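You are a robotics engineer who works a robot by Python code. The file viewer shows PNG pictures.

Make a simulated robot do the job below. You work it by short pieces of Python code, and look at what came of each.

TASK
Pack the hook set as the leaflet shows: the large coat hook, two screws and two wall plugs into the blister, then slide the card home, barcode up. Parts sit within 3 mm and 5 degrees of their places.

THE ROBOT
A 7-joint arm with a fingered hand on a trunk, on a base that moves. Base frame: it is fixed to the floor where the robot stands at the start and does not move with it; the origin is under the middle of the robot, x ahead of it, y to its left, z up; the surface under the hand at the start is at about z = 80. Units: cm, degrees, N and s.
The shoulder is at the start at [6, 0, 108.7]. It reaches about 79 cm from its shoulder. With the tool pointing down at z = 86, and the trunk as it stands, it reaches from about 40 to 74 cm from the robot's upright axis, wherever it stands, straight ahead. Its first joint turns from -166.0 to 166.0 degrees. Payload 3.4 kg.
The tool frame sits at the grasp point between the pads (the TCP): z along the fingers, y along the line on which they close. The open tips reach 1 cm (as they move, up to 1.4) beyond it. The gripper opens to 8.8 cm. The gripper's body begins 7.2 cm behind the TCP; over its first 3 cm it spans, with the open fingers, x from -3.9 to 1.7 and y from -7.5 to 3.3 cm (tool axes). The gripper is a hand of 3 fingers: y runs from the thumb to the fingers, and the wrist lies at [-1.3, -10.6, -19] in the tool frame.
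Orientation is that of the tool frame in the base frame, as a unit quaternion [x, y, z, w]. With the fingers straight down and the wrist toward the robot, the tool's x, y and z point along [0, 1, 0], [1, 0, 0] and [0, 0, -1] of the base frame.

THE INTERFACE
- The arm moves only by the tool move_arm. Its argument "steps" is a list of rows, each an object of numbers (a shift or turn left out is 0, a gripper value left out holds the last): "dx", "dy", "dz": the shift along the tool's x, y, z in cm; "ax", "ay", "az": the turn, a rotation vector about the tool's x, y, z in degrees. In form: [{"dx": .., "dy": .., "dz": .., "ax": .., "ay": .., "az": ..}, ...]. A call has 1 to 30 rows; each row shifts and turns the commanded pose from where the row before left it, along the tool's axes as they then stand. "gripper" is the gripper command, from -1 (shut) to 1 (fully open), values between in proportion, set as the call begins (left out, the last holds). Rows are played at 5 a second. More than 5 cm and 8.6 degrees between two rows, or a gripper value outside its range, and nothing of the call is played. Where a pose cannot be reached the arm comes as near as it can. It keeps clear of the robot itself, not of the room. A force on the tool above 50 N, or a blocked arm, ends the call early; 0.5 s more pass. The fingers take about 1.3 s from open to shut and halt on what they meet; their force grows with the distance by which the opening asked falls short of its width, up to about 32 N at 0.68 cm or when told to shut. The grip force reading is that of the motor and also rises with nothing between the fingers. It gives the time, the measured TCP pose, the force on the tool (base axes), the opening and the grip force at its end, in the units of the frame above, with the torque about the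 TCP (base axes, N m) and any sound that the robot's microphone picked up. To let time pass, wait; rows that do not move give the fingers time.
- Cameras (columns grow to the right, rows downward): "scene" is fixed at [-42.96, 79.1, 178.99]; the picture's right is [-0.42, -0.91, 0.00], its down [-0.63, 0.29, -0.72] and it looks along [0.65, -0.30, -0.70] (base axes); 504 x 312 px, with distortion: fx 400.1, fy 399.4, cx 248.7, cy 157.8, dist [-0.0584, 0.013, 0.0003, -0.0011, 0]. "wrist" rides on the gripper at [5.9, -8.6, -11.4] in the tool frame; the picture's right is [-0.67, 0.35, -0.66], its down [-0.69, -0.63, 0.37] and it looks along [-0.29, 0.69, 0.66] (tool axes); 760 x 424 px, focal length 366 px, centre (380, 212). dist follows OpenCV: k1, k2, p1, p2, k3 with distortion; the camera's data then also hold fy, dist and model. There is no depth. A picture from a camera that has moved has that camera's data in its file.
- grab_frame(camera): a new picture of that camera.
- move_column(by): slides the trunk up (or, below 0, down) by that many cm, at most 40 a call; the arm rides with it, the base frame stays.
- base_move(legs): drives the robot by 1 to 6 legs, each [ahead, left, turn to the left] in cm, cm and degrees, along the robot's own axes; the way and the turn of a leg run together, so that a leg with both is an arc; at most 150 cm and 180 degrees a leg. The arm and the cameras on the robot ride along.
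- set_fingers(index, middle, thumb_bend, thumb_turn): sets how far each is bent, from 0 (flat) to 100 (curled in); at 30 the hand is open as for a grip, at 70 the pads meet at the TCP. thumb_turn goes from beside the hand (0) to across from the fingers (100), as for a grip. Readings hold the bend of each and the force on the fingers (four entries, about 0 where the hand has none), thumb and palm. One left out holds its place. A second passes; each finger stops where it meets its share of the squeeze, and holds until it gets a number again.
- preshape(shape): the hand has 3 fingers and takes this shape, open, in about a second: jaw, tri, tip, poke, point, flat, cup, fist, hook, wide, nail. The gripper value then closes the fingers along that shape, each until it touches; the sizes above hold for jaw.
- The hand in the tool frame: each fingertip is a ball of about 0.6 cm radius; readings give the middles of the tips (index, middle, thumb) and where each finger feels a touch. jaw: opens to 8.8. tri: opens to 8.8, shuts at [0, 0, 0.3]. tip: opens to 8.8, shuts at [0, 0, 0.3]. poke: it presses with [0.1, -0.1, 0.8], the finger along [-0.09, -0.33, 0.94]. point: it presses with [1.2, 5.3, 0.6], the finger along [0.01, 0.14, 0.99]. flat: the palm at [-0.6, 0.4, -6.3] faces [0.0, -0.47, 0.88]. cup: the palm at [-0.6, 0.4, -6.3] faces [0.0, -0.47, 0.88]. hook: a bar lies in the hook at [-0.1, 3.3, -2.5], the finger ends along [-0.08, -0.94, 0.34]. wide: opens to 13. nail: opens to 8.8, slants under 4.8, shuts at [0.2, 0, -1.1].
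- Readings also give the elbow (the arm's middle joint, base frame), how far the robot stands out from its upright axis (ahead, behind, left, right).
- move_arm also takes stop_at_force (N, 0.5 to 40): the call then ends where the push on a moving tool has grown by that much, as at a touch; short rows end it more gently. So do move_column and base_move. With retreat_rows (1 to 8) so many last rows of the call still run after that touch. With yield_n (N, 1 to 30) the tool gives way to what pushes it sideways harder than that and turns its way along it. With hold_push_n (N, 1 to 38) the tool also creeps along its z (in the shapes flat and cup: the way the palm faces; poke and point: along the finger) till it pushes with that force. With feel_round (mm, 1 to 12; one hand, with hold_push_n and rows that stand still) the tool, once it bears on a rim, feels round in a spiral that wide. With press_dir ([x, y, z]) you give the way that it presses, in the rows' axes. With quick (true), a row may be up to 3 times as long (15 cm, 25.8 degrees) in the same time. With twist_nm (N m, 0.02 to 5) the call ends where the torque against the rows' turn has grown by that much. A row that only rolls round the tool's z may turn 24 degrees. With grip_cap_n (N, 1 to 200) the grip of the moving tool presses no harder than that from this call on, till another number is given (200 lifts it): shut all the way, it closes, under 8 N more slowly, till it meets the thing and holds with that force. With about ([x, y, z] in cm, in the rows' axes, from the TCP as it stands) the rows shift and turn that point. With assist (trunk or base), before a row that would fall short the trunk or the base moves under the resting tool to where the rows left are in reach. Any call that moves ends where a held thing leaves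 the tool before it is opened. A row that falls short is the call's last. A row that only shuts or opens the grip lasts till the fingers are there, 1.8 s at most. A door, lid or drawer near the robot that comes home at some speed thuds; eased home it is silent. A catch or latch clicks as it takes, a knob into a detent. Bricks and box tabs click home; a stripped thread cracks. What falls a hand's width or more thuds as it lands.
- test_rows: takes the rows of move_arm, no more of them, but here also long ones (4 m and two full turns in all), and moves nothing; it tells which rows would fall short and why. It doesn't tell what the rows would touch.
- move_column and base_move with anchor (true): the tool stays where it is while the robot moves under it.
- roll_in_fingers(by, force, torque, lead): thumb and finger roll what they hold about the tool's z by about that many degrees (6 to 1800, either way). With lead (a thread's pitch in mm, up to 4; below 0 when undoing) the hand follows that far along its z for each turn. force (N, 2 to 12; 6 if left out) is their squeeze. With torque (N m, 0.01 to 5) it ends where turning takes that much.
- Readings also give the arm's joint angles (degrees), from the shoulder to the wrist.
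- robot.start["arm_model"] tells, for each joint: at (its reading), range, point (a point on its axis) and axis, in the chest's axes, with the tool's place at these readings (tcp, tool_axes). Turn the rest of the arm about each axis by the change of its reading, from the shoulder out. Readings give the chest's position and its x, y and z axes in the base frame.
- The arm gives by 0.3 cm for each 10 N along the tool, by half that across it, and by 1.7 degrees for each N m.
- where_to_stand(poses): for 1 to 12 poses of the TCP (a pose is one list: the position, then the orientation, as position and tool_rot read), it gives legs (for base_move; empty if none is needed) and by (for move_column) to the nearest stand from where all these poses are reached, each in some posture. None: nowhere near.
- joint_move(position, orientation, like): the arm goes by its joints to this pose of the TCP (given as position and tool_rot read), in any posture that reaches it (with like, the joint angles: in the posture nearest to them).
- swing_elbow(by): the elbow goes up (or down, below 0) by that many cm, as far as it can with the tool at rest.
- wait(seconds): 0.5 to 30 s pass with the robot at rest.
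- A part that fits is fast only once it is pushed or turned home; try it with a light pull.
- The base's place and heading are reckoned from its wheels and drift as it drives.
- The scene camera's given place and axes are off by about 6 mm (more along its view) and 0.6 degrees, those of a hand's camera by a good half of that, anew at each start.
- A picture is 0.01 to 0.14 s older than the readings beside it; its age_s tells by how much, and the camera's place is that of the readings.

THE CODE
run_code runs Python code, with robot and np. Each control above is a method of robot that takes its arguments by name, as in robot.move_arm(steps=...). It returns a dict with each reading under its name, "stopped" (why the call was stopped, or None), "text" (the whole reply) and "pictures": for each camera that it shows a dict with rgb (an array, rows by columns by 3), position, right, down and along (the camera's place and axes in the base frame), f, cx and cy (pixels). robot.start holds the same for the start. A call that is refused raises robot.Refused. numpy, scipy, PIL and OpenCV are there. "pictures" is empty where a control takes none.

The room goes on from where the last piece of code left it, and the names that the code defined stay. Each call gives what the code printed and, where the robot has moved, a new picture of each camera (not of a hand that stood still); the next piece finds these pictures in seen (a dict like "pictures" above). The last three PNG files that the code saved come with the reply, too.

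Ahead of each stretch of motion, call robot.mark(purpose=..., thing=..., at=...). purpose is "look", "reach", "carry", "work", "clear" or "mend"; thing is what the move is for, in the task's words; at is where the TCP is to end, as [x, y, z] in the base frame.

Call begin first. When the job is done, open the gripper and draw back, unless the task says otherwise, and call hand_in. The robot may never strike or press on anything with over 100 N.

Request:
begin()

```text
The code runs in /workdir/runs/start0.
clock: 0.0
position: [40.25, 6.51, 108.07]
tool_rot: [0.707, 0.707, 0.0, 0.001]
wrist_force: [0.3, 0.3, -0.5]
torque: [-0.01, -0.02, 0.0]
finger_gap: 8.74
grasp_force: 0.0
shape: jaw
bend: [30.0, 30.0, 30.0, 97.0]
finger forces: [0.1, 0.0, 0.0, 0.1, 0.0, 0.1]
fingertips: [[0.45, 4.94, 0.17], [-0.87, 4.94, 0.25], [-0.06, -5.0, 0.11]]
joint angles: [-51.2, -25.6, -31.7, 130.6, -38.1, 40.7, 40.5]
elbow: [1.9, -8.04, 133.05]
trunk travel left (down, up): [-56.0, 3.0]
robot x, y, heading: [0.01, -0.21, -0.1]
stands out: [46.6, 24.5, 27.0, 23.6]
chest position: [-0.09, -0.01, 108.48]
chest axes: [[1.0, 0.0, 0.0007], [0.0, 1.0, -0.0005], [-0.0007, 0.0005, 1.0]]
at 0 s; pictures: scene, wrist
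```

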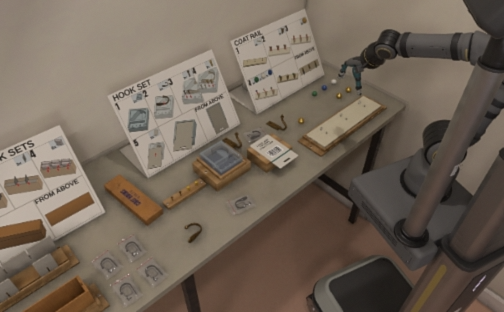

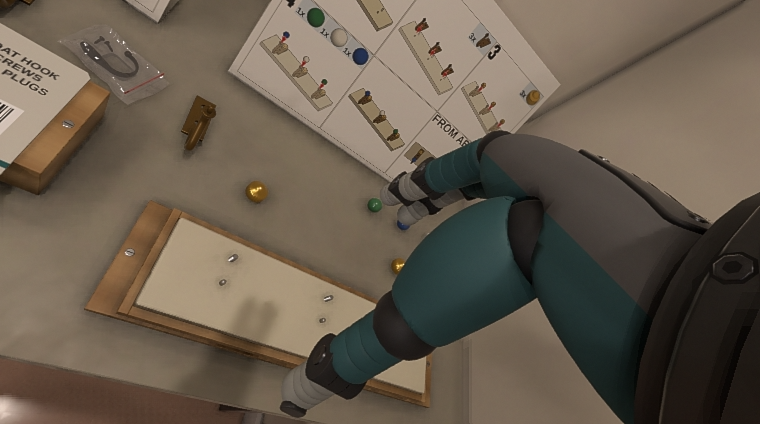

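```python
import cv2, os, json
from PIL import Image
print(robot.start.keys())
P=robot.start['pictures']
for k,v in P.items():
    print(k,{a:(b if a!='rgb' else b.shape) for a,b in v.items()})
print(robot.start['arm_model'])
def save(img,name,box=None,s=1):
    im=Image.fromarray(np.asarray(img).astype(np.uint8))
    if box: im=im.crop(box)
    if s!=1: im=im.resize((int(im.width*s),int(im.height*s)),Image.BICUBIC)
    im.save(name)
save(P['scene']['rgb'],'a.png',(90,30,330,260),5)
save(P['scene']['rgb'],'b.png',None,3)
print(os.getcwd(),os.listdir('.'))
```

```text
dict_keys(['stopped', 'text', 'clock', 'position', 'tool_rot', 'wrist_force', 'torque', 'finger_gap', 'grasp_force', 'shape', 'bend', 'finger forces', 'fingertips', 'joint angles', 'elbow', 'trunk travel left (down, up)', 'robot x, y, heading', 'stands out', 'chest position', 'chest axes', 'pictures', 'arm_model'])
scene {'position': array([-42.96,  79.1 , 178.99]), 'right': array([-0.4207, -0.9072,  0.    ]), 'down': array([-0.6318,  0.293 , -0.7176]), 'along': array([ 0.651 , -0.3019, -0.6964]), 'f': 400.1, 'cx': 248.7, 'cy': 157.8, 'fy': 399.4, 'dist': array([-0.0584,  0.013 ,  0.0003, -0.0011,  0.    ]), 'model': 'radial', 'age_s': 0.045, 'rgb': (312, 504, 3)}
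wrist {'position': array([ 31.68,  12.14, 119.42]), 'right': array([ 0.348 , -0.6695,  0.6562]), 'down': array([-0.6292, -0.6858, -0.366 ]), 'along': array([ 0.695 , -0.2855, -0.66  ]), 'f': 366.1, 'cx': 380.0, 'cy': 212.0, 'age_s': 0.035, 'rgb': (424, 760, 3)}
{'at': [-51.25, -25.61, -31.68, 130.59, -38.06, 40.69, 40.54], 'range': [[-164.0, 164.0], [-84.0, 118.0], [-147.0, 147.0], [2.0, 147.0], [-164.0, 164.0], [-115.0, 115.0], [-172.0, 172.0]], 'point': [[6.06, -0.05, -15.32], [6.07, -0.05, 0.03], [3.96, -2.69, 7.08], [2.09, -7.92, 24.77], [11.84, -3.98, 24.88], [29.83, 4.98, 18.37], [34.04, 4.99, 12.78]], 'axis': [[-0.0007, 0.0005, -1.0], [-0.7798, 0.626, 0.0008], [-0.27, -0.3375, 0.9018], [-0.367, 0.9019, 0.2277], [0.8516, 0.4242, -0.3078], [-0.5196, 0.76, -0.3903], [0.6012, 0.0007, -0.7991]], 'slides': [False, False, False, False, False, False, False], 'tcp': [40.4, 6.27, -0.61], 'tool_axes': [[-0.0003, 1.0, 0.0006], [1.0, 0.0003, -0.0008], [-0.0008, 0.0006, -1.0]]}
/workdir/runs/start0 ['now.json', '.link', '.new', 'a.png', '.mark', '.shown', 'printed.txt', 'pics', 'b.png']
at 0 s; pictures: a.png, b.png
```

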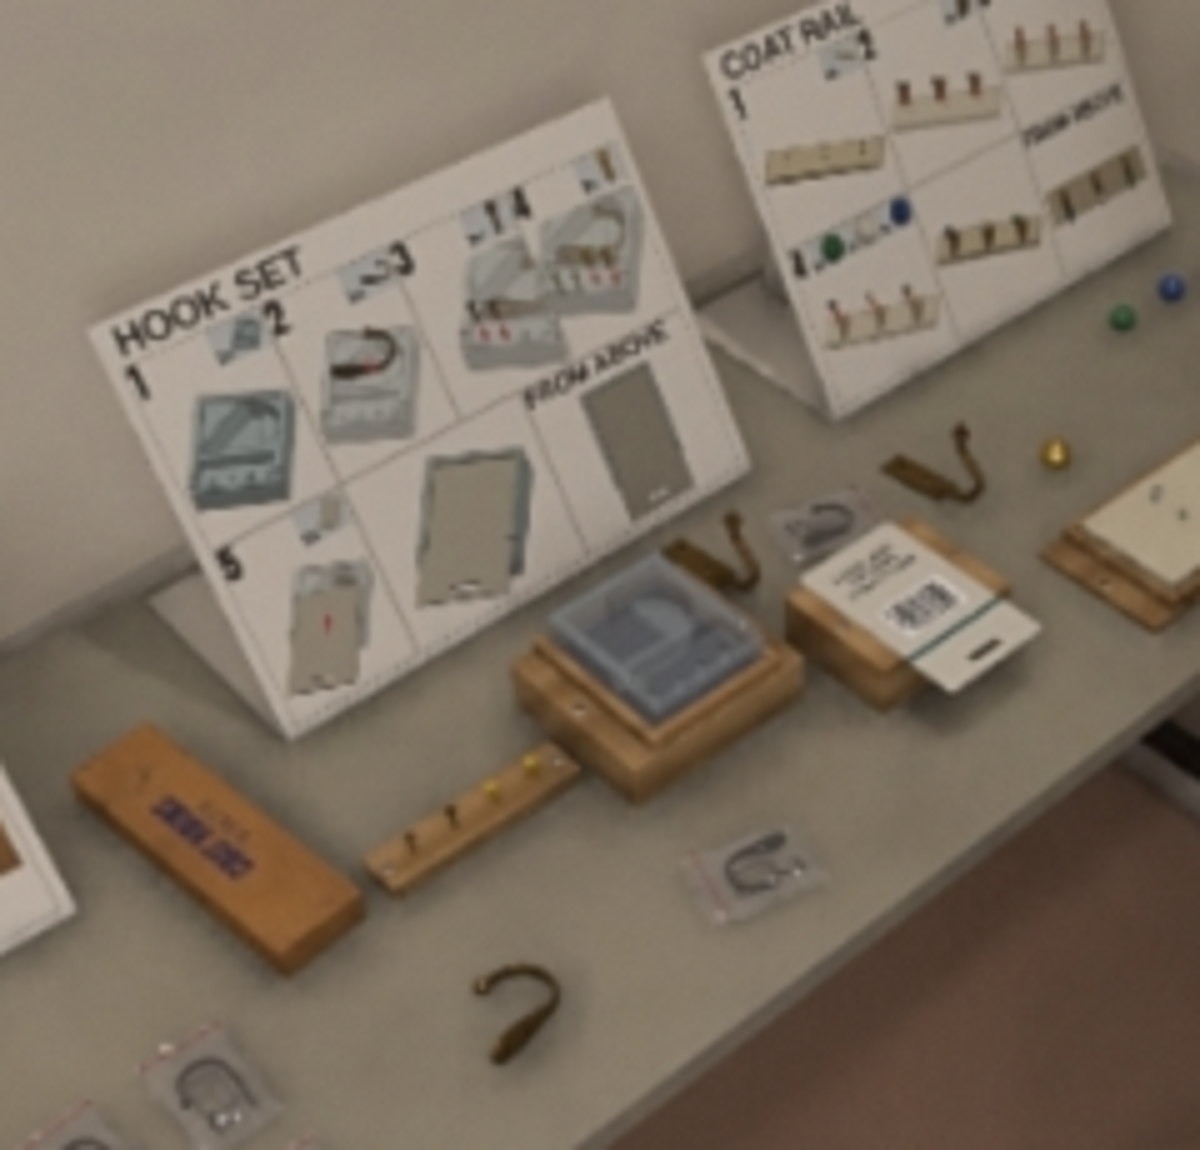

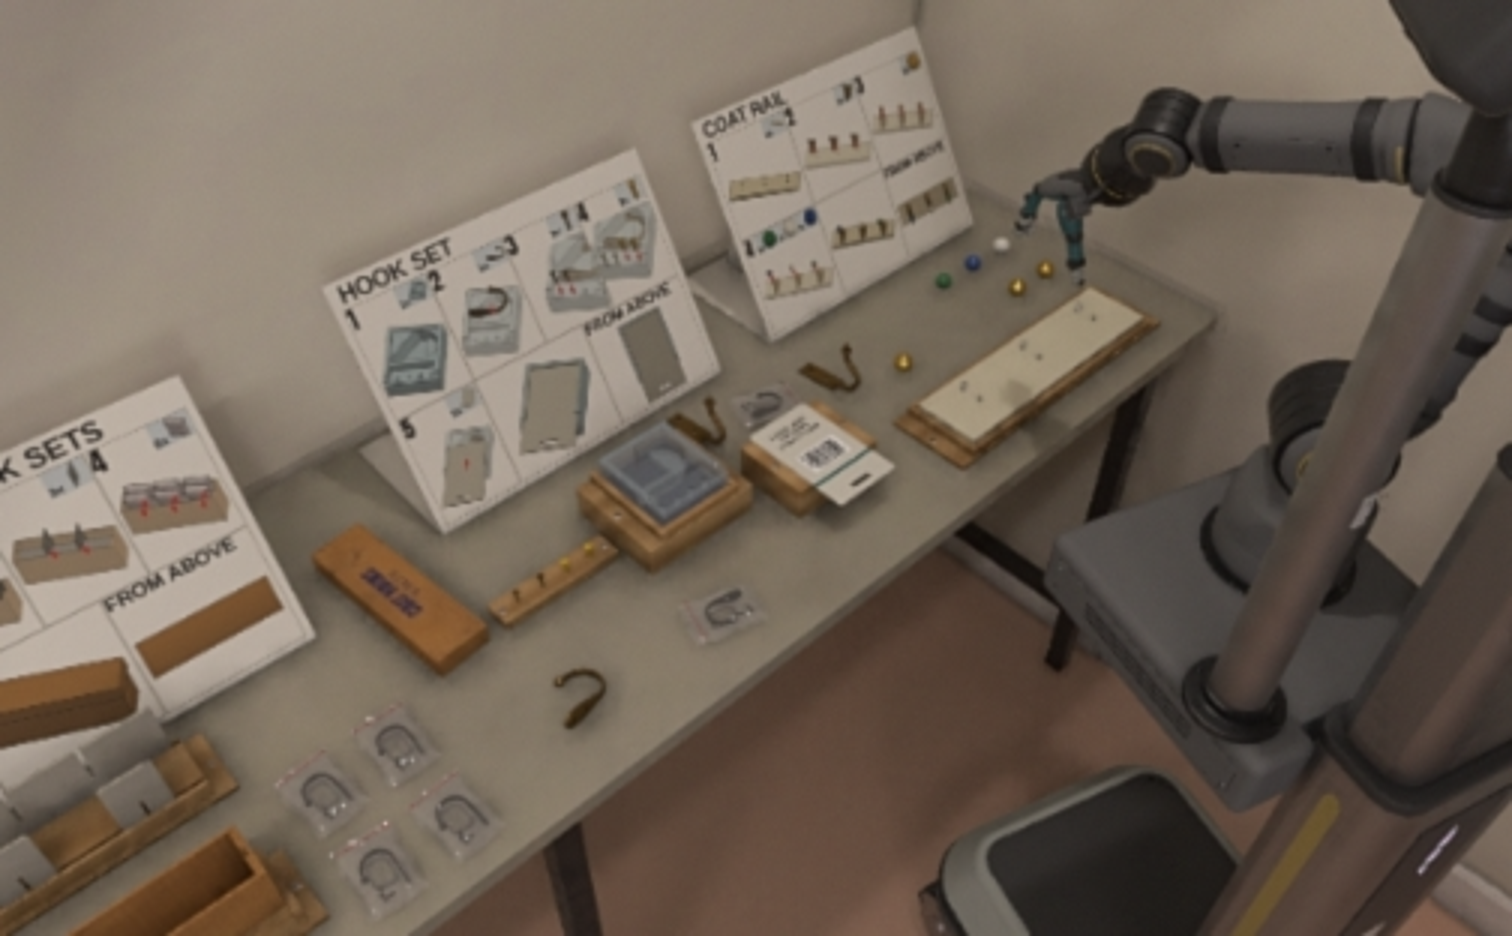

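```python
from scipy.spatial.transform import Rotation as Rot
np.set_printoptions(precision=2,suppress=True,linewidth=160)
def ray(c,u,v):
    if 'dist' in c and c.get('dist') is not None:
        K=np.array([[c['f'],0,c['cx']],[0,c.get('fy',c['f']),c['cy']],[0,0,1]])
        x,y=cv2.undistortPoints(np.array([[[u,v]]],float),K,np.array(c['dist']))[0,0]
    else:
        x,y=(u-c['cx'])/c['f'],(v-c['cy'])/c['f']
    d=np.array(c['right'])*x+np.array(c['down'])*y+np.array(c['along'])
    return np.array(c['position'],float),d/np.linalg.norm(d)
def onz(c,u,v,z):
    o,d=ray(c,u,v); return o+d*(z-o[2])/d[2]
def proj(c,p):
    p=np.atleast_2d(np.array(p,float))-np.array(c['position'])
    q=np.stack([p@c['right'],p@c['down'],p@c['along']],1)
    if 'dist' in c and c.get('dist') is not None:
        K=np.array([[c['f'],0,c['cx']],[0,c.get('fy',c['f']),c['cy']],[0,0,1]])
        return cv2.projectPoints(q,np.zeros(3),np.zeros(3),K,np.array(c['dist']))[0][:,0]
    return np.stack([q[:,0]/q[:,2]*c['f']+c['cx'],q[:,1]/q[:,2]*c['f']+c['cy']],1)
def tri(obs):
    A=np.zeros((3,3));b=np.zeros(3)
    for c,u,v in obs:
        o,d=ray(c,u,v);M=np.eye(3)-np.outer(d,d);A+=M;b+=M@o
    p=np.linalg.solve(A,b)
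    return p,[np.round(proj(c,p)[0]-[u,v],1) for c,u,v in obs]
S0=P['scene'];W0=P['wrist']
def a2(u,v): return (90+u/5-0.4,30+v/5-0.4)
for n,(u,v,z) in dict(hook_ball=(482,985,80.5),hook_plate=(505,1050,80.5),hook_bend=(555,995,80.5),s1=(410,850,82),s2=(452,825,82),p1=(492,797,82),p2=(532,772,82),bl1=(548,620,86),bl2=(660,555,86),bl3=(765,650,86),bl4=(655,720,86),c1=(800,580,84),c2=(888,522,84),c3=(1042,628,84),c4=(950,692,84),leafL=(290,738,80),leafR=(750,468,80),edge1=(600,1135,80),edge2=(1190,690,80),ball=(1055,453,81)).items():
    print(n,onz(S0,*a2(u,v),z))
print(tri([(S0,*a2(1055,453)),(W0,257,191)]))
print(tri([(S0,*a2(1122,318)),(W0,374,205)]))
print(tri([(S0,*a2(835,418)),(W0,229,71)]))
print(tri([(S0,*a2(1158,630)),(W0,86,309)]))
print(tri([(S0,*a2(888,522)),(W0,90,73)]))
# top view
def ortho(c,x0,x1,y0,y1,z,s=20):
    xs=np.arange(x1,x0,-1/s);ys=np.arange(y1,y0,-1/s)
    X,Y=np.meshgrid(xs,ys,indexing='ij')
    uv=proj(c,np.stack([X.ravel(),Y.ravel(),np.full(X.size,z)],1)).reshape(*X.shape,2).astype(np.float32)
    return cv2.remap(c['rgb'],uv[...,0],uv[...,1],cv2.INTER_CUBIC)
save(ortho(S0,20,85,-20,100,80,10),'a.png')
```

```text
hook_ball [30.03 66.04 80.5 ]
hook_plate [25.02 66.31 80.5 ]
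hook_bend [27.5  62.29 80.5 ]
s1 [40.75 67.03 82.  ]
s2 [41.62 63.99 82.  ]
p1 [42.81 60.9  82.  ]
p2 [43.78 57.83 82.  ]
bl1 [52.85 53.09 86.  ]
bl2 [55.79 43.74 86.  ]
bl3 [44.04 40.99 86.  ]
bl4 [41.15 50.03 86.  ]
c1 [51.31 35.03 84.  ]
c2 [54.3  26.59 84.  ]
c3 [39.88 22.01 84.  ]
c4 [37.09 30.65 84.  ]
leafL [55.42 71.29 80.  ]
leafR [68.69 31.23 80.  ]
edge1 [17.64 63.23 80.  ]
edge2 [33.6  13.37 80.  ]
ball [59.27  9.36 81.  ]
(array([57.  , 11.15, 83.53]), [array([-0.5, -0.6]), array([-1. ,  2.3])])
(array([67.47, -1.22, 85.5 ]), [array([-0. , -0.1]), array([-0.2,  0.2])])
(array([68.57, 23.98, 82.68]), [array([-0. , -0.1]), array([-0.1,  0.2])])
(array([38.49, 13.82, 82.03]), [array([-1.5, -0.7]), array([-0.7,  7.4])])
(array([52.16, 27.95, 86.49]), [array([-0.5, -0.7]), array([-1.7,  3.1])])
at 0 s; pictures: a.png
```

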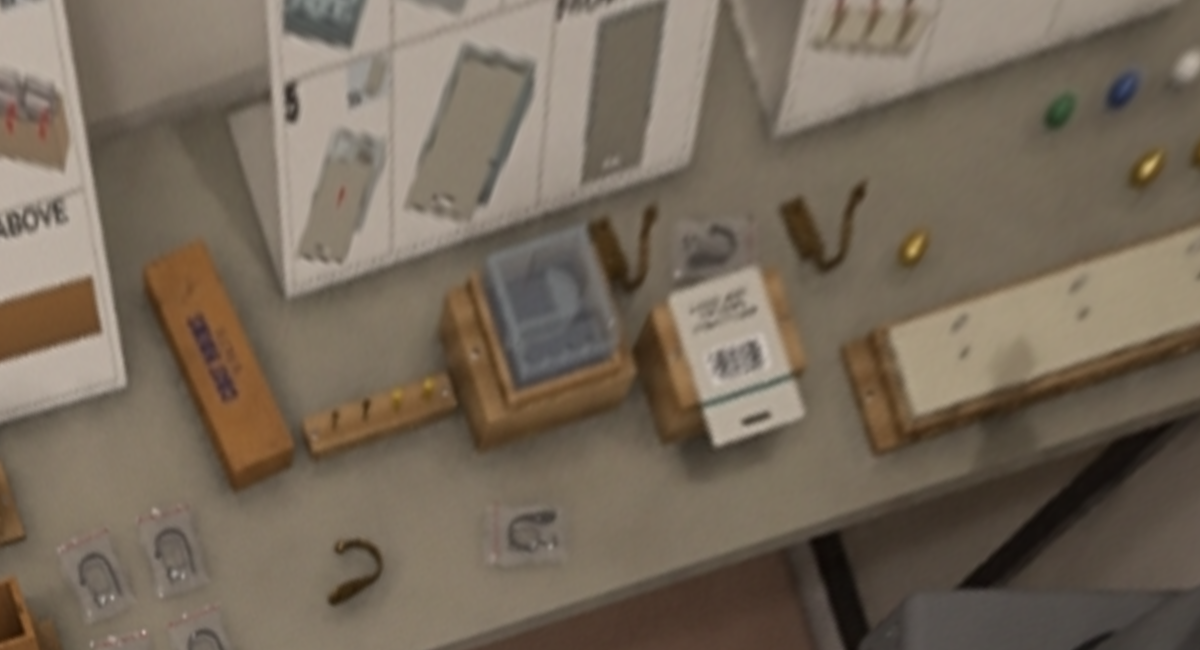

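```python
last=robot.start
def pose(r=None):
    r=r or last
    return np.array(r['position'],float),Rot.from_quat(r['tool_rot'])
def rows_between(p0,R0,p1,R1,n):
    out=[];rv=(R0.inv()*R1).as_rotvec();Rp=R0;pp=p0
    for i in range(1,n+1):
        p=p0+(p1-p0)*i/n;R=R0*Rot.from_rotvec(rv*i/n)
        d=Rp.inv().apply(p-pp);a=np.degrees((Rp.inv()*R).as_rotvec())
        out.append(dict(dx=float(d[0]),dy=float(d[1]),dz=float(d[2]),ax=float(a[0]),ay=float(a[1]),az=float(a[2])));Rp=R;pp=p
    return out
Rdown=Rot.from_matrix(np.array([[0,1,0],[1,0,0],[0,0,-1]]).T)
Rcard=Rot.from_matrix(np.array([[0,-1,0],[0,0,-1],[1,0,0]]).T)
Rz=lambda a:Rot.from_euler('z',a,degrees=True)
th=17.8
def T2B(u,v,z): return Rz(th).apply([u,v,z])
ps=[(46,53.5,83,Rdown),(59,51,85,Rdown),(59,41,85,Rdown),(63,30,86,Rdown),(56,30,86,Rdown),(44,14,86,Rcard),(39,30,88,Rcard),(52,30,88,Rcard)]
L=[list(T2B(*p[:3]))+list((Rz(th)*p[3]).as_quat()) for p in ps]
r=robot.where_to_stand(poses=[[float(x) for x in l] for l in L]);print(r['text'])
p0,R0=pose()
for su,sv in [(-4,32),(-8,32)]:
  for p in ps:
    q=np.array([p[0]-su,p[1]-sv,p[2]])
    r=robot.test_rows(steps=rows_between(p0,R0,q,p[3],1));print(su,sv,q,r['text'][:300])
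```

```text
legs: [[7.5, 37.5, 0.0], [0.0, 0.0, 15.0]]
by: -40.0
-4 32 [50.  21.5 83. ] every row is in reach
fingertips at the last pose, as now bent (base frame): [[54.9, 21.9, 82.8], [55.0, 20.5, 82.7], [45.0, 21.4, 82.9]]
-4 32 [63 19 85] every row is in reach
fingertips at the last pose, as now bent (base frame): [[67.9, 19.4, 84.7], [68.0, 18.0, 84.6], [58.0, 18.8, 84.9]]
-4 32 [63  9 85] every row is in reach
fingertips at the last pose, as now bent (base frame): [[67.9, 9.4, 84.7], [68.0, 8.0, 84.6], [58.0, 8.8, 84.8]]
-4 32 [67 -2 86] every row is in reach
fingertips at the last pose, as now bent (base frame): [[71.9, -1.6, 85.7], [72.1, -3.0, 85.6], [62.1, -2.2, 85.8]]
-4 32 [60 -2 86] every row is in reach
fingertips at the last pose, as now bent (base frame): [[64.9, -1.6, 85.7], [65.1, -3.0, 85.6], [55.1, -2.2, 85.8]]
-4 32 [ 48 -18  86] every row is in reach
fingertips at the last pose, as now bent (base frame): [[48.2, -18.6, 81.0], [48.3, -17.2, 80.9], [48.2, -18.2, 90.9]]
-4 32 [43 -2 88] would fall short: row 1 (row 1: joint 4 at its end (1 is at the shoulder); short by 10.3 cm and 85.0 degrees; the last pose is in reach with the trunk moved by -25.0 cm; with assist the robot looks for a place from which the rows are in reach)
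fingertips at the last pose, as now bent (base frame): [
-4 32 [56 -2 88] every row is in reach
fingertips at the last pose, as now bent (base frame): [[56.2, -2.6, 83.0], [56.3, -1.2, 82.9], [56.2, -2.2, 92.9]]
-8 32 [54.  21.5 83. ] every row is in reach
fingertips at the last pose, as now bent (base frame): [[58.9, 21.9, 82.7], [59.0, 20.5, 82.6], [49.0, 21.4, 82.9]]
-8 32 [67 19 85] every row is in reach
fingertips at the last pose, as now bent (base frame): [[71.9, 19.4, 84.7], [72.0, 18.0, 84.6], [62.0, 18.8, 84.8]]
-8 32 [67  9 85] every row is in reach
fingertips at the last pose, as now bent (base frame): [[71.9, 9.4, 84.7], [72.0, 8.0, 84.6], [62.0, 8.8, 84.8]]
-8 32 [71 -2 86] every row is in reach
fingertips at the last pose, as now bent (base frame): [[75.9, -1.6, 85.7], [76.1, -3.0, 85.6], [66.1, -2.1, 85.8]]
-8 32 [64 -2 86] every row is in reach
fingertips at the last pose, as now bent (base frame): [[68.9, -1.6, 85.7], [69.1, -3.0, 85.6], [59.1, -2.2, 85.8]]
-8 32 [ 52 -18  86] every row is in reach
fingertips at the last pose, as now bent (base frame): [[52.2, -18.6, 81.0], [52.3, -17.2, 80.9], [52.2, -18.2, 90.9]]
-8 32 [47 -2 88] would fall short: row 1 (row 1: joint 4 at its end (1 is at the shoulder); short by 6.4 cm and 52.0 degrees; another posture of the arm reaches the last pose; with assist the robot looks for a place from which the rows are in reach)
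fingertips at the last pose, as now bent (base frame): [[47.2, -2.6
-8 32 [60 -2 88] every row is in reach
fingertips at the last pose, as now bent (base frame): [[60.2, -2.6, 83.0], [60.3, -1.2, 82.9], [60.2, -2.2, 92.9]]
at 0 s; pictures: scene, wrist
```

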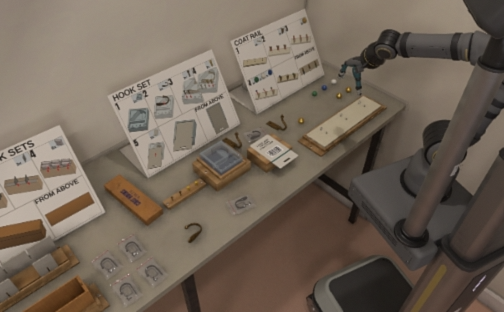

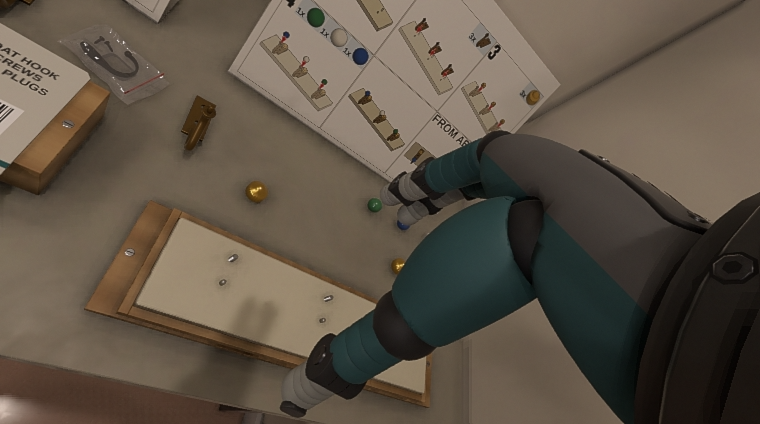

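```python
from scipy.optimize import least_squares
AM=robot.start['arm_model']
q0=np.array(AM['at']);RNG=np.array(AM['range']);PT=np.array(AM['point']);AX=np.array(AM['axis']);AX/=np.linalg.norm(AX,axis=1)[:,None]
def fk(q,allp=False):
    R=np.eye(3);t=np.zeros(3);pts=[]
    for i in range(7):
        pts.append(R@PT[i]+t)
        Ri=Rot.from_rotvec(AX[i]*np.radians(q[i]-q0[i])).as_matrix()
        t=t+R@(PT[i]-Ri@PT[i]);R=R@Ri
    p=R@np.array(AM['tcp'])+t;Rt=Rot.from_matrix(R@np.array(AM['tool_axes']).T)
    return (p,Rt,pts) if allp else (p,Rt)
def ik(p,R,qi,w=0.002):
    def f(q):
        a,b=fk(q);return np.r_[a-p,np.degrees((b*R.inv()).as_rotvec())*0.3,(q-qi)*w]
    s=least_squares(f,np.clip(qi,RNG[:,0]+.1,RNG[:,1]-.1),bounds=(RNG[:,0],RNG[:,1]))
    return s.x,np.linalg.norm(s.fun[:6])
for su,sv,cz in [(-6,32,108.5),(-8,34,108.5),(-10,34,108.5),(-10,34,98.5),(-6,40,108.5)]:
    print(su,sv,cz);q=q0.copy()
    for p in ps:
        t=np.array([p[0]-su,p[1]-sv,p[2]-cz])
        qi=q.copy()
        if p[3] is Rcard and qi[6]>-60: qi[6]-=180
        q,e=ik(t,p[3],qi);print('  ',t,np.round(q),round(e,2))
```

```text
-6 32 108.5
   [ 52.   21.5 -25.5] [-54.  47. -29. 102. -23.   5.  61.] 0.0
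   [ 65.   19.  -23.5] [-25.  59.  -9.  66. -17.  21.  37.] 0.0
   [ 65.    9.  -23.5] [-10.  53.  -2.  77. -19.  14.  26.] 0.0
   [ 69.   -2.  -22.5] [ 10.  61.  12.  62. -16.  22.   5.] 0.0
   [ 62.   -2.  -22.5] [ 11.  46.   9.  89. -16.   9.   8.] 0.0
   [ 50.  -18.  -22.5] [  37.   41.    4.  126.  -41.  -41. -171.] 0.0
   [ 45.   -2.  -20.5] [ -12.   32.  -12.  147.   -3.  -51. -172.] 0.98
   [ 58.   -2.  -20.5] [  -9.   40.  -11.  121.   -6.  -33. -169.] 0.0
-8 34 108.5
   [ 54.   19.5 -25.5] [-47.  47. -25. 100. -24.   4.  58.] 0.0
   [ 67.   17.  -23.5] [-20.  62.  -5.  60. -18.  24.  33.] 0.0
   [ 67.    7.  -23.5] [ -5.  57.   2.  70. -18.  17.  21.] 0.0
   [ 71.   -4.  -22.5] [ 12.  67.  14.  50. -15.  27.   0.] 0.0
   [ 64.   -4.  -22.5] [ 15.  50.  12.  82. -14.  12.   3.] 0.0
   [ 52.  -20.  -22.5] [  45.   44.   11.  120.  -44.  -35. -172.] 0.0
   [ 47.   -4.  -20.5] [  -5.   31.  -11.  145.   -9.  -49. -172.] 0.0
   [ 60.   -4.  -20.5] [  -4.   42.   -8.  116.  -11.  -31. -168.] 0.0
-10 34 108.5
   [ 56.   19.5 -25.5] [-42.  49. -21.  95. -25.   7.  56.] 0.0
   [ 69.   17.  -23.5] [-18.  68.  -3.  49. -17.  28.  30.] 0.0
   [ 69.    7.  -23.5] [ -4.  62.   4.  60. -17.  21.  19.] 0.0
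   [ 73.   -4.  -22.5] [  9.  76.  14.  33. -12.  35.  -3.] 0.0
   [ 66.   -4.  -22.5] [ 13.  54.  11.  74. -12.  16.   0.] 0.0
   [ 54.  -20.  -22.5] [  45.   46.   13.  116.  -44.  -32. -172.] 0.0
   [ 49.   -4.  -20.5] [  -4.   32.  -10.  141.   -9.  -46. -172.] 0.0
   [ 62.   -4.  -20.5] [  -2.   44.   -7.  111.  -11.  -28. -168.] 0.0
-10 34 98.5
   [ 56.   19.5 -15.5] [-37.  34. -16.  96. -22.  19.  46.] 0.0
   [ 69.   17.  -13.5] [-18.  58.  -3.  48. -13.  39.  25.] 0.0
   [ 69.    7.  -13.5] [ -5.  51.   2.  60. -10.  32.  13.] 0.0
   [ 73.   -4.  -12.5] [ 8. 67.  8. 30. -5. 46. -5.] 0.0
   [ 66.   -4.  -12.5] [12. 43.  9. 73. -4. 28. -4.] 0.0
   [ 54.  -20.  -12.5] [  49.   27.   17.  121.  -61.  -24. -148.] 0.01
   [ 49.   -4.  -10.5] [   5.    6.   -2.  145.  -13.  -24. -172.] 0.02
   [ 62.   -4.  -10.5] [   5.   26.    1.  114.  -13.  -14. -170.] 0.0
-6 40 108.5
   [ 52.   13.5 -25.5] [-44.  42. -28. 112. -23.  -4.  52.] 0.0
   [ 65.   11.  -23.5] [-14.  54.  -3.  75. -19.  15.  29.] 0.0
   [ 65.    1.  -23.5] [  5.  52.   8.  79. -20.  13.  16.] 0.0
   [ 69.  -10.  -22.5] [ 23.  65.  21.  56. -17.  25.  -6.] 0.0
   [ 62.  -10.  -22.5] [ 28.  50.  20.  85. -16.  12.  -5.] 0.0
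   [ 50.  -26.  -22.5] [  65.   48.   21.  114.  -62.  -29. -168.] 0.0
   [ 45.  -10.  -20.5] [  13.   31.  -10.  146.  -26.  -51. -172.] 0.0
   [ 58.  -10.  -20.5] [  10.   40.   -5.  118.  -24.  -34. -165.] 0.0
at 0 s; pictures: none, as the robot has not moved
```

```python
import pickle
PICS={}
def keep(name,r=None,cam='wrist'):
    g=robot.grab_frame(camera=cam);c=g['pictures'][cam];PICS[name]=c
    return c
def show(r):
    global last
    last=r
    print({k:r.get(k) for k in ['stopped','clock','position','tool_rot','wrist_force','finger_gap','grasp_force','finger forces','fingertips','joint angles','robot x, y, heading','chest position']})
    extra=[l for l in r['text'].split('\n') if not any(l.startswith(k) for k in ['clock','position','tool_rot','wrist_force','finger_gap','grasp_force','finger forces','fingertips','joint angles','robot x','chest','stands out','elbow','trunk travel','bend','shape'])]
    print(extra)
robot.mark(purpose='reach',thing='large coat hook',at=[23.2,48.7,108.0])
r=robot.base_move(legs=[[-12.3,32.6,17.8]]);show(r)
c=keep('w1');print({a:b for a,b in c.items() if a!='rgb'})
save(c['rgb'],'a.png',None,2)
```

```text
{'stopped': None, 'clock': 2.3, 'position': [19.69, 49.47, 108.09], 'tool_rot': [0.592, 0.806, 0.001, 0.001], 'wrist_force': [0.1, -0.3, -0.6], 'finger_gap': 8.75, 'grasp_force': 0.1, 'finger forces': [0.1, 0.0, 0.0, 0.0, 0.1, 0.1], 'fingertips': [[0.45, 4.94, 0.17], [-0.87, 4.94, 0.25], [-0.06, -5.0, 0.11]], 'joint angles': [-51.2, -25.6, -31.7, 130.6, -38.1, 40.6, 40.6], 'robot x, y, heading': [-16.84, 31.58, 17.0], 'chest position': [-16.97, 31.33, 108.59]}
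['torque: [-0.01, 0.02, -0.02]']
{'position': array([  9.73,  52.52, 119.42]), 'right': array([ 0.53, -0.54,  0.66]), 'down': array([-0.4 , -0.84, -0.37]), 'along': array([ 0.75, -0.07, -0.66]), 'f': 366.1, 'cx': 380.0, 'cy': 212.0, 'age_s': 0.028}
at 2 s; pictures: scene, wrist, a.png
```

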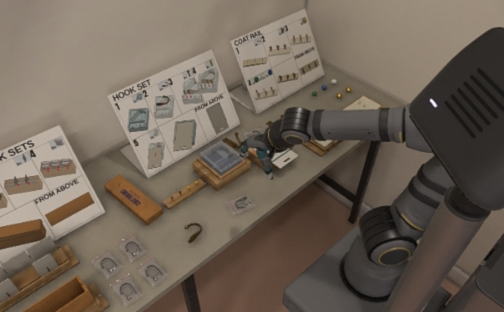

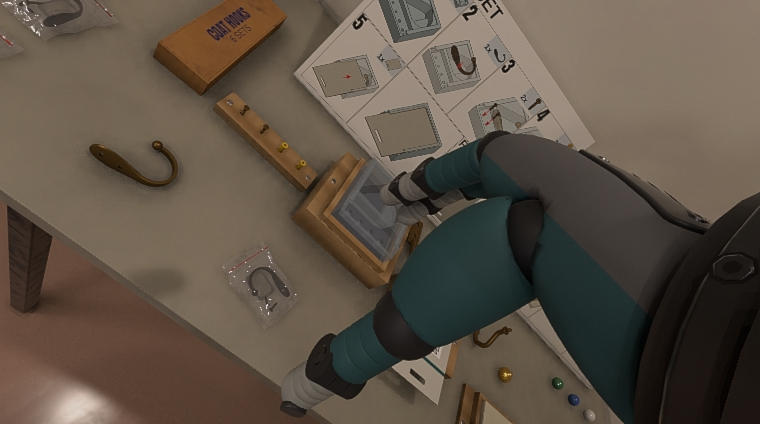

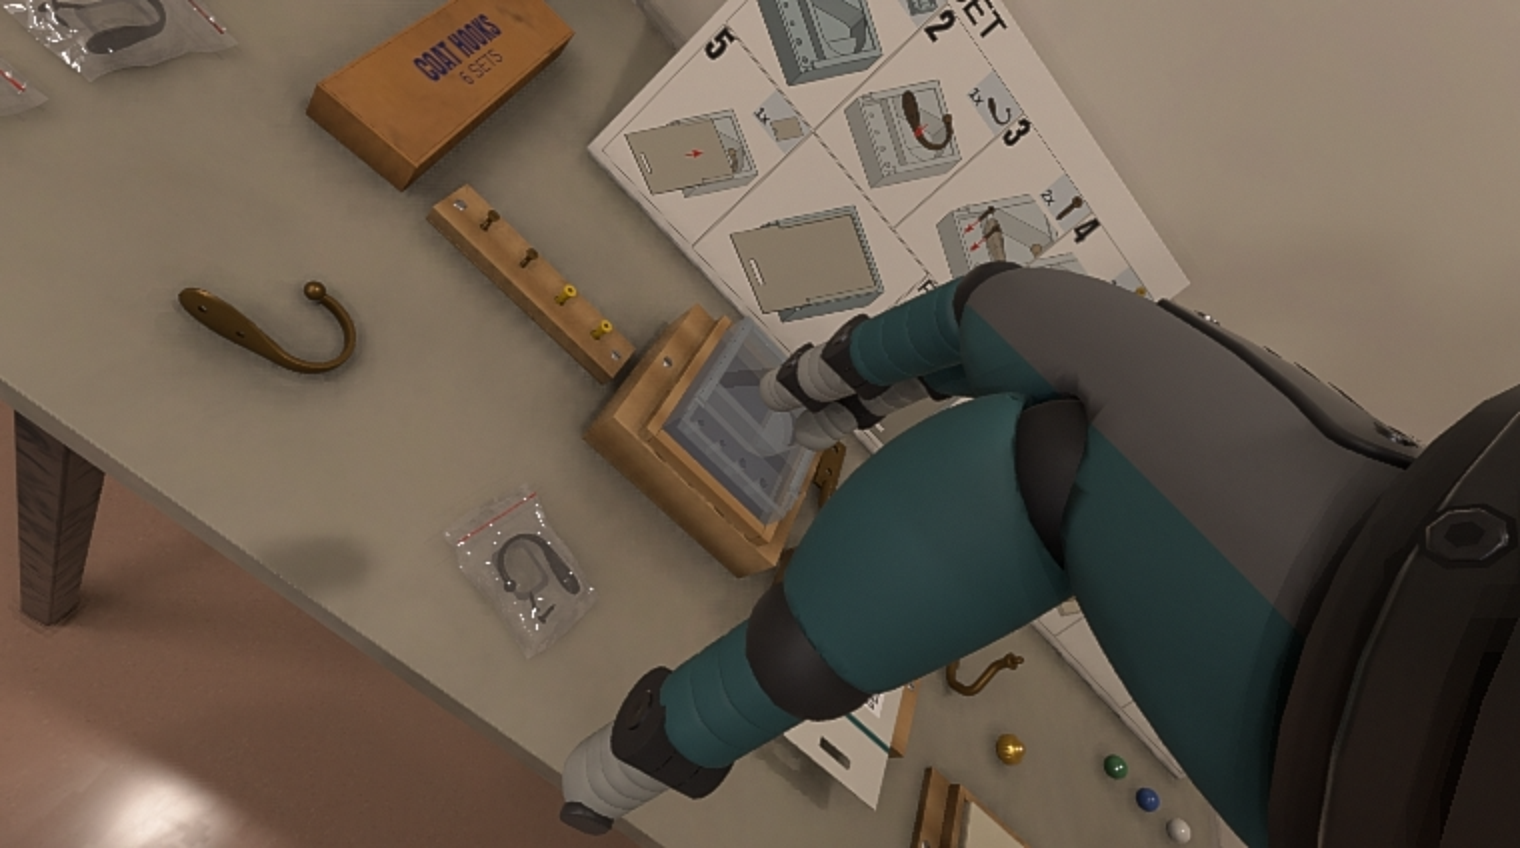

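```python
def avg(name,n=6,cam='wrist'):
    cs=[robot.grab_frame(camera=cam)['pictures'][cam] for i in range(n)]
    c=dict(cs[-1]);c['rgb']=np.mean([x['rgb'] for x in cs],0).astype(np.float32);c['tcp']=pose();PICS[name]=c
    return c
def enh(img,g=1.0,lo=0.5,hi=99.7):
    a,b=np.percentile(img,[lo,hi]);return (np.clip((img-a)/(b-a),0,1)**g*255)
def crop(c,box,s,name,rot=0,e=True):
    x0,y0,x1,y1=box
    im=np.asarray(c['rgb'],np.float32)[y0:y1,x0:x1]
    im=cv2.resize(im,None,fx=s,fy=s,interpolation=cv2.INTER_CUBIC)
    im=enh(im) if e else np.clip(im,0,255)
    im=Image.fromarray(im.astype(np.uint8))
    if rot: im=im.rotate(rot,Image.BICUBIC,expand=True)
    im.save(name)
W1=avg('w1');S1=avg('s1',10,'scene')
crop(W1,(290,0,600,180),5,'a.png',rot=50)
crop(W1,(200,80,430,300),5,'b.png')
crop(S1,(100,45,260,195),8,'c.png')
h=lambda u,v:(u/2-.25,v/2-.25)
print(tri([(S0,*a2(482,985)),(W1,*h(315,291))]))
print(tri([(S0,*a2(290,738)),(W1,*h(588,150))]))
print(tri([(S0,*a2(492,790)),(W1,*h(570,291))]))
print(tri([(S0,*a2(532,764)),(W1,*h(606,327))]))
print(tri([(S0,*a2(578,709)),(W1,*h(668,362))]))
print(tri([(S0,*a2(1055,453)),(W1,*h(1010,748)),(W0,257,191)]))
print(tri([(S0,*a2(1122,318)),(W1,*h(1115,767)),(W0,374,205)]))
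print(tri([(S0,*a2(1042,628)),(W1,*h(875,810))]))
```

```text
(array([26.77, 66.7 , 85.16]), [array([-0.4, -0.5]), array([-1.3,  1.3])])
(array([49.82, 71.78, 84.95]), [array([0.2, 1.5]), array([ 3.2, -1.3])])
(array([37.92, 61.86, 88.04]), [array([0.1, 0.2]), array([ 0.5, -0.3])])
(array([38.3 , 59.08, 88.62]), [array([0.1, 0.4]), array([ 1.1, -0.6])])
(array([39.43, 55.49, 90.48]), [array([0.2, 1.2]), array([ 3.1, -1.4])])
(array([59.23, 10.82, 80.74]), [array([-3.2,  1.6]), array([5.2, 4.6]), array([1.9, 2.6])])
(array([73.18, -3.93, 80.22]), [array([-3. ,  1.6]), array([3.8, 3.3]), array([2.7, 2.4])])
(array([48.3 , 16.07, 73.74]), [array([0.2, 1. ]), array([ 2.2, -1.1])])
at 2 s; pictures: a.png, b.png, c.png
```

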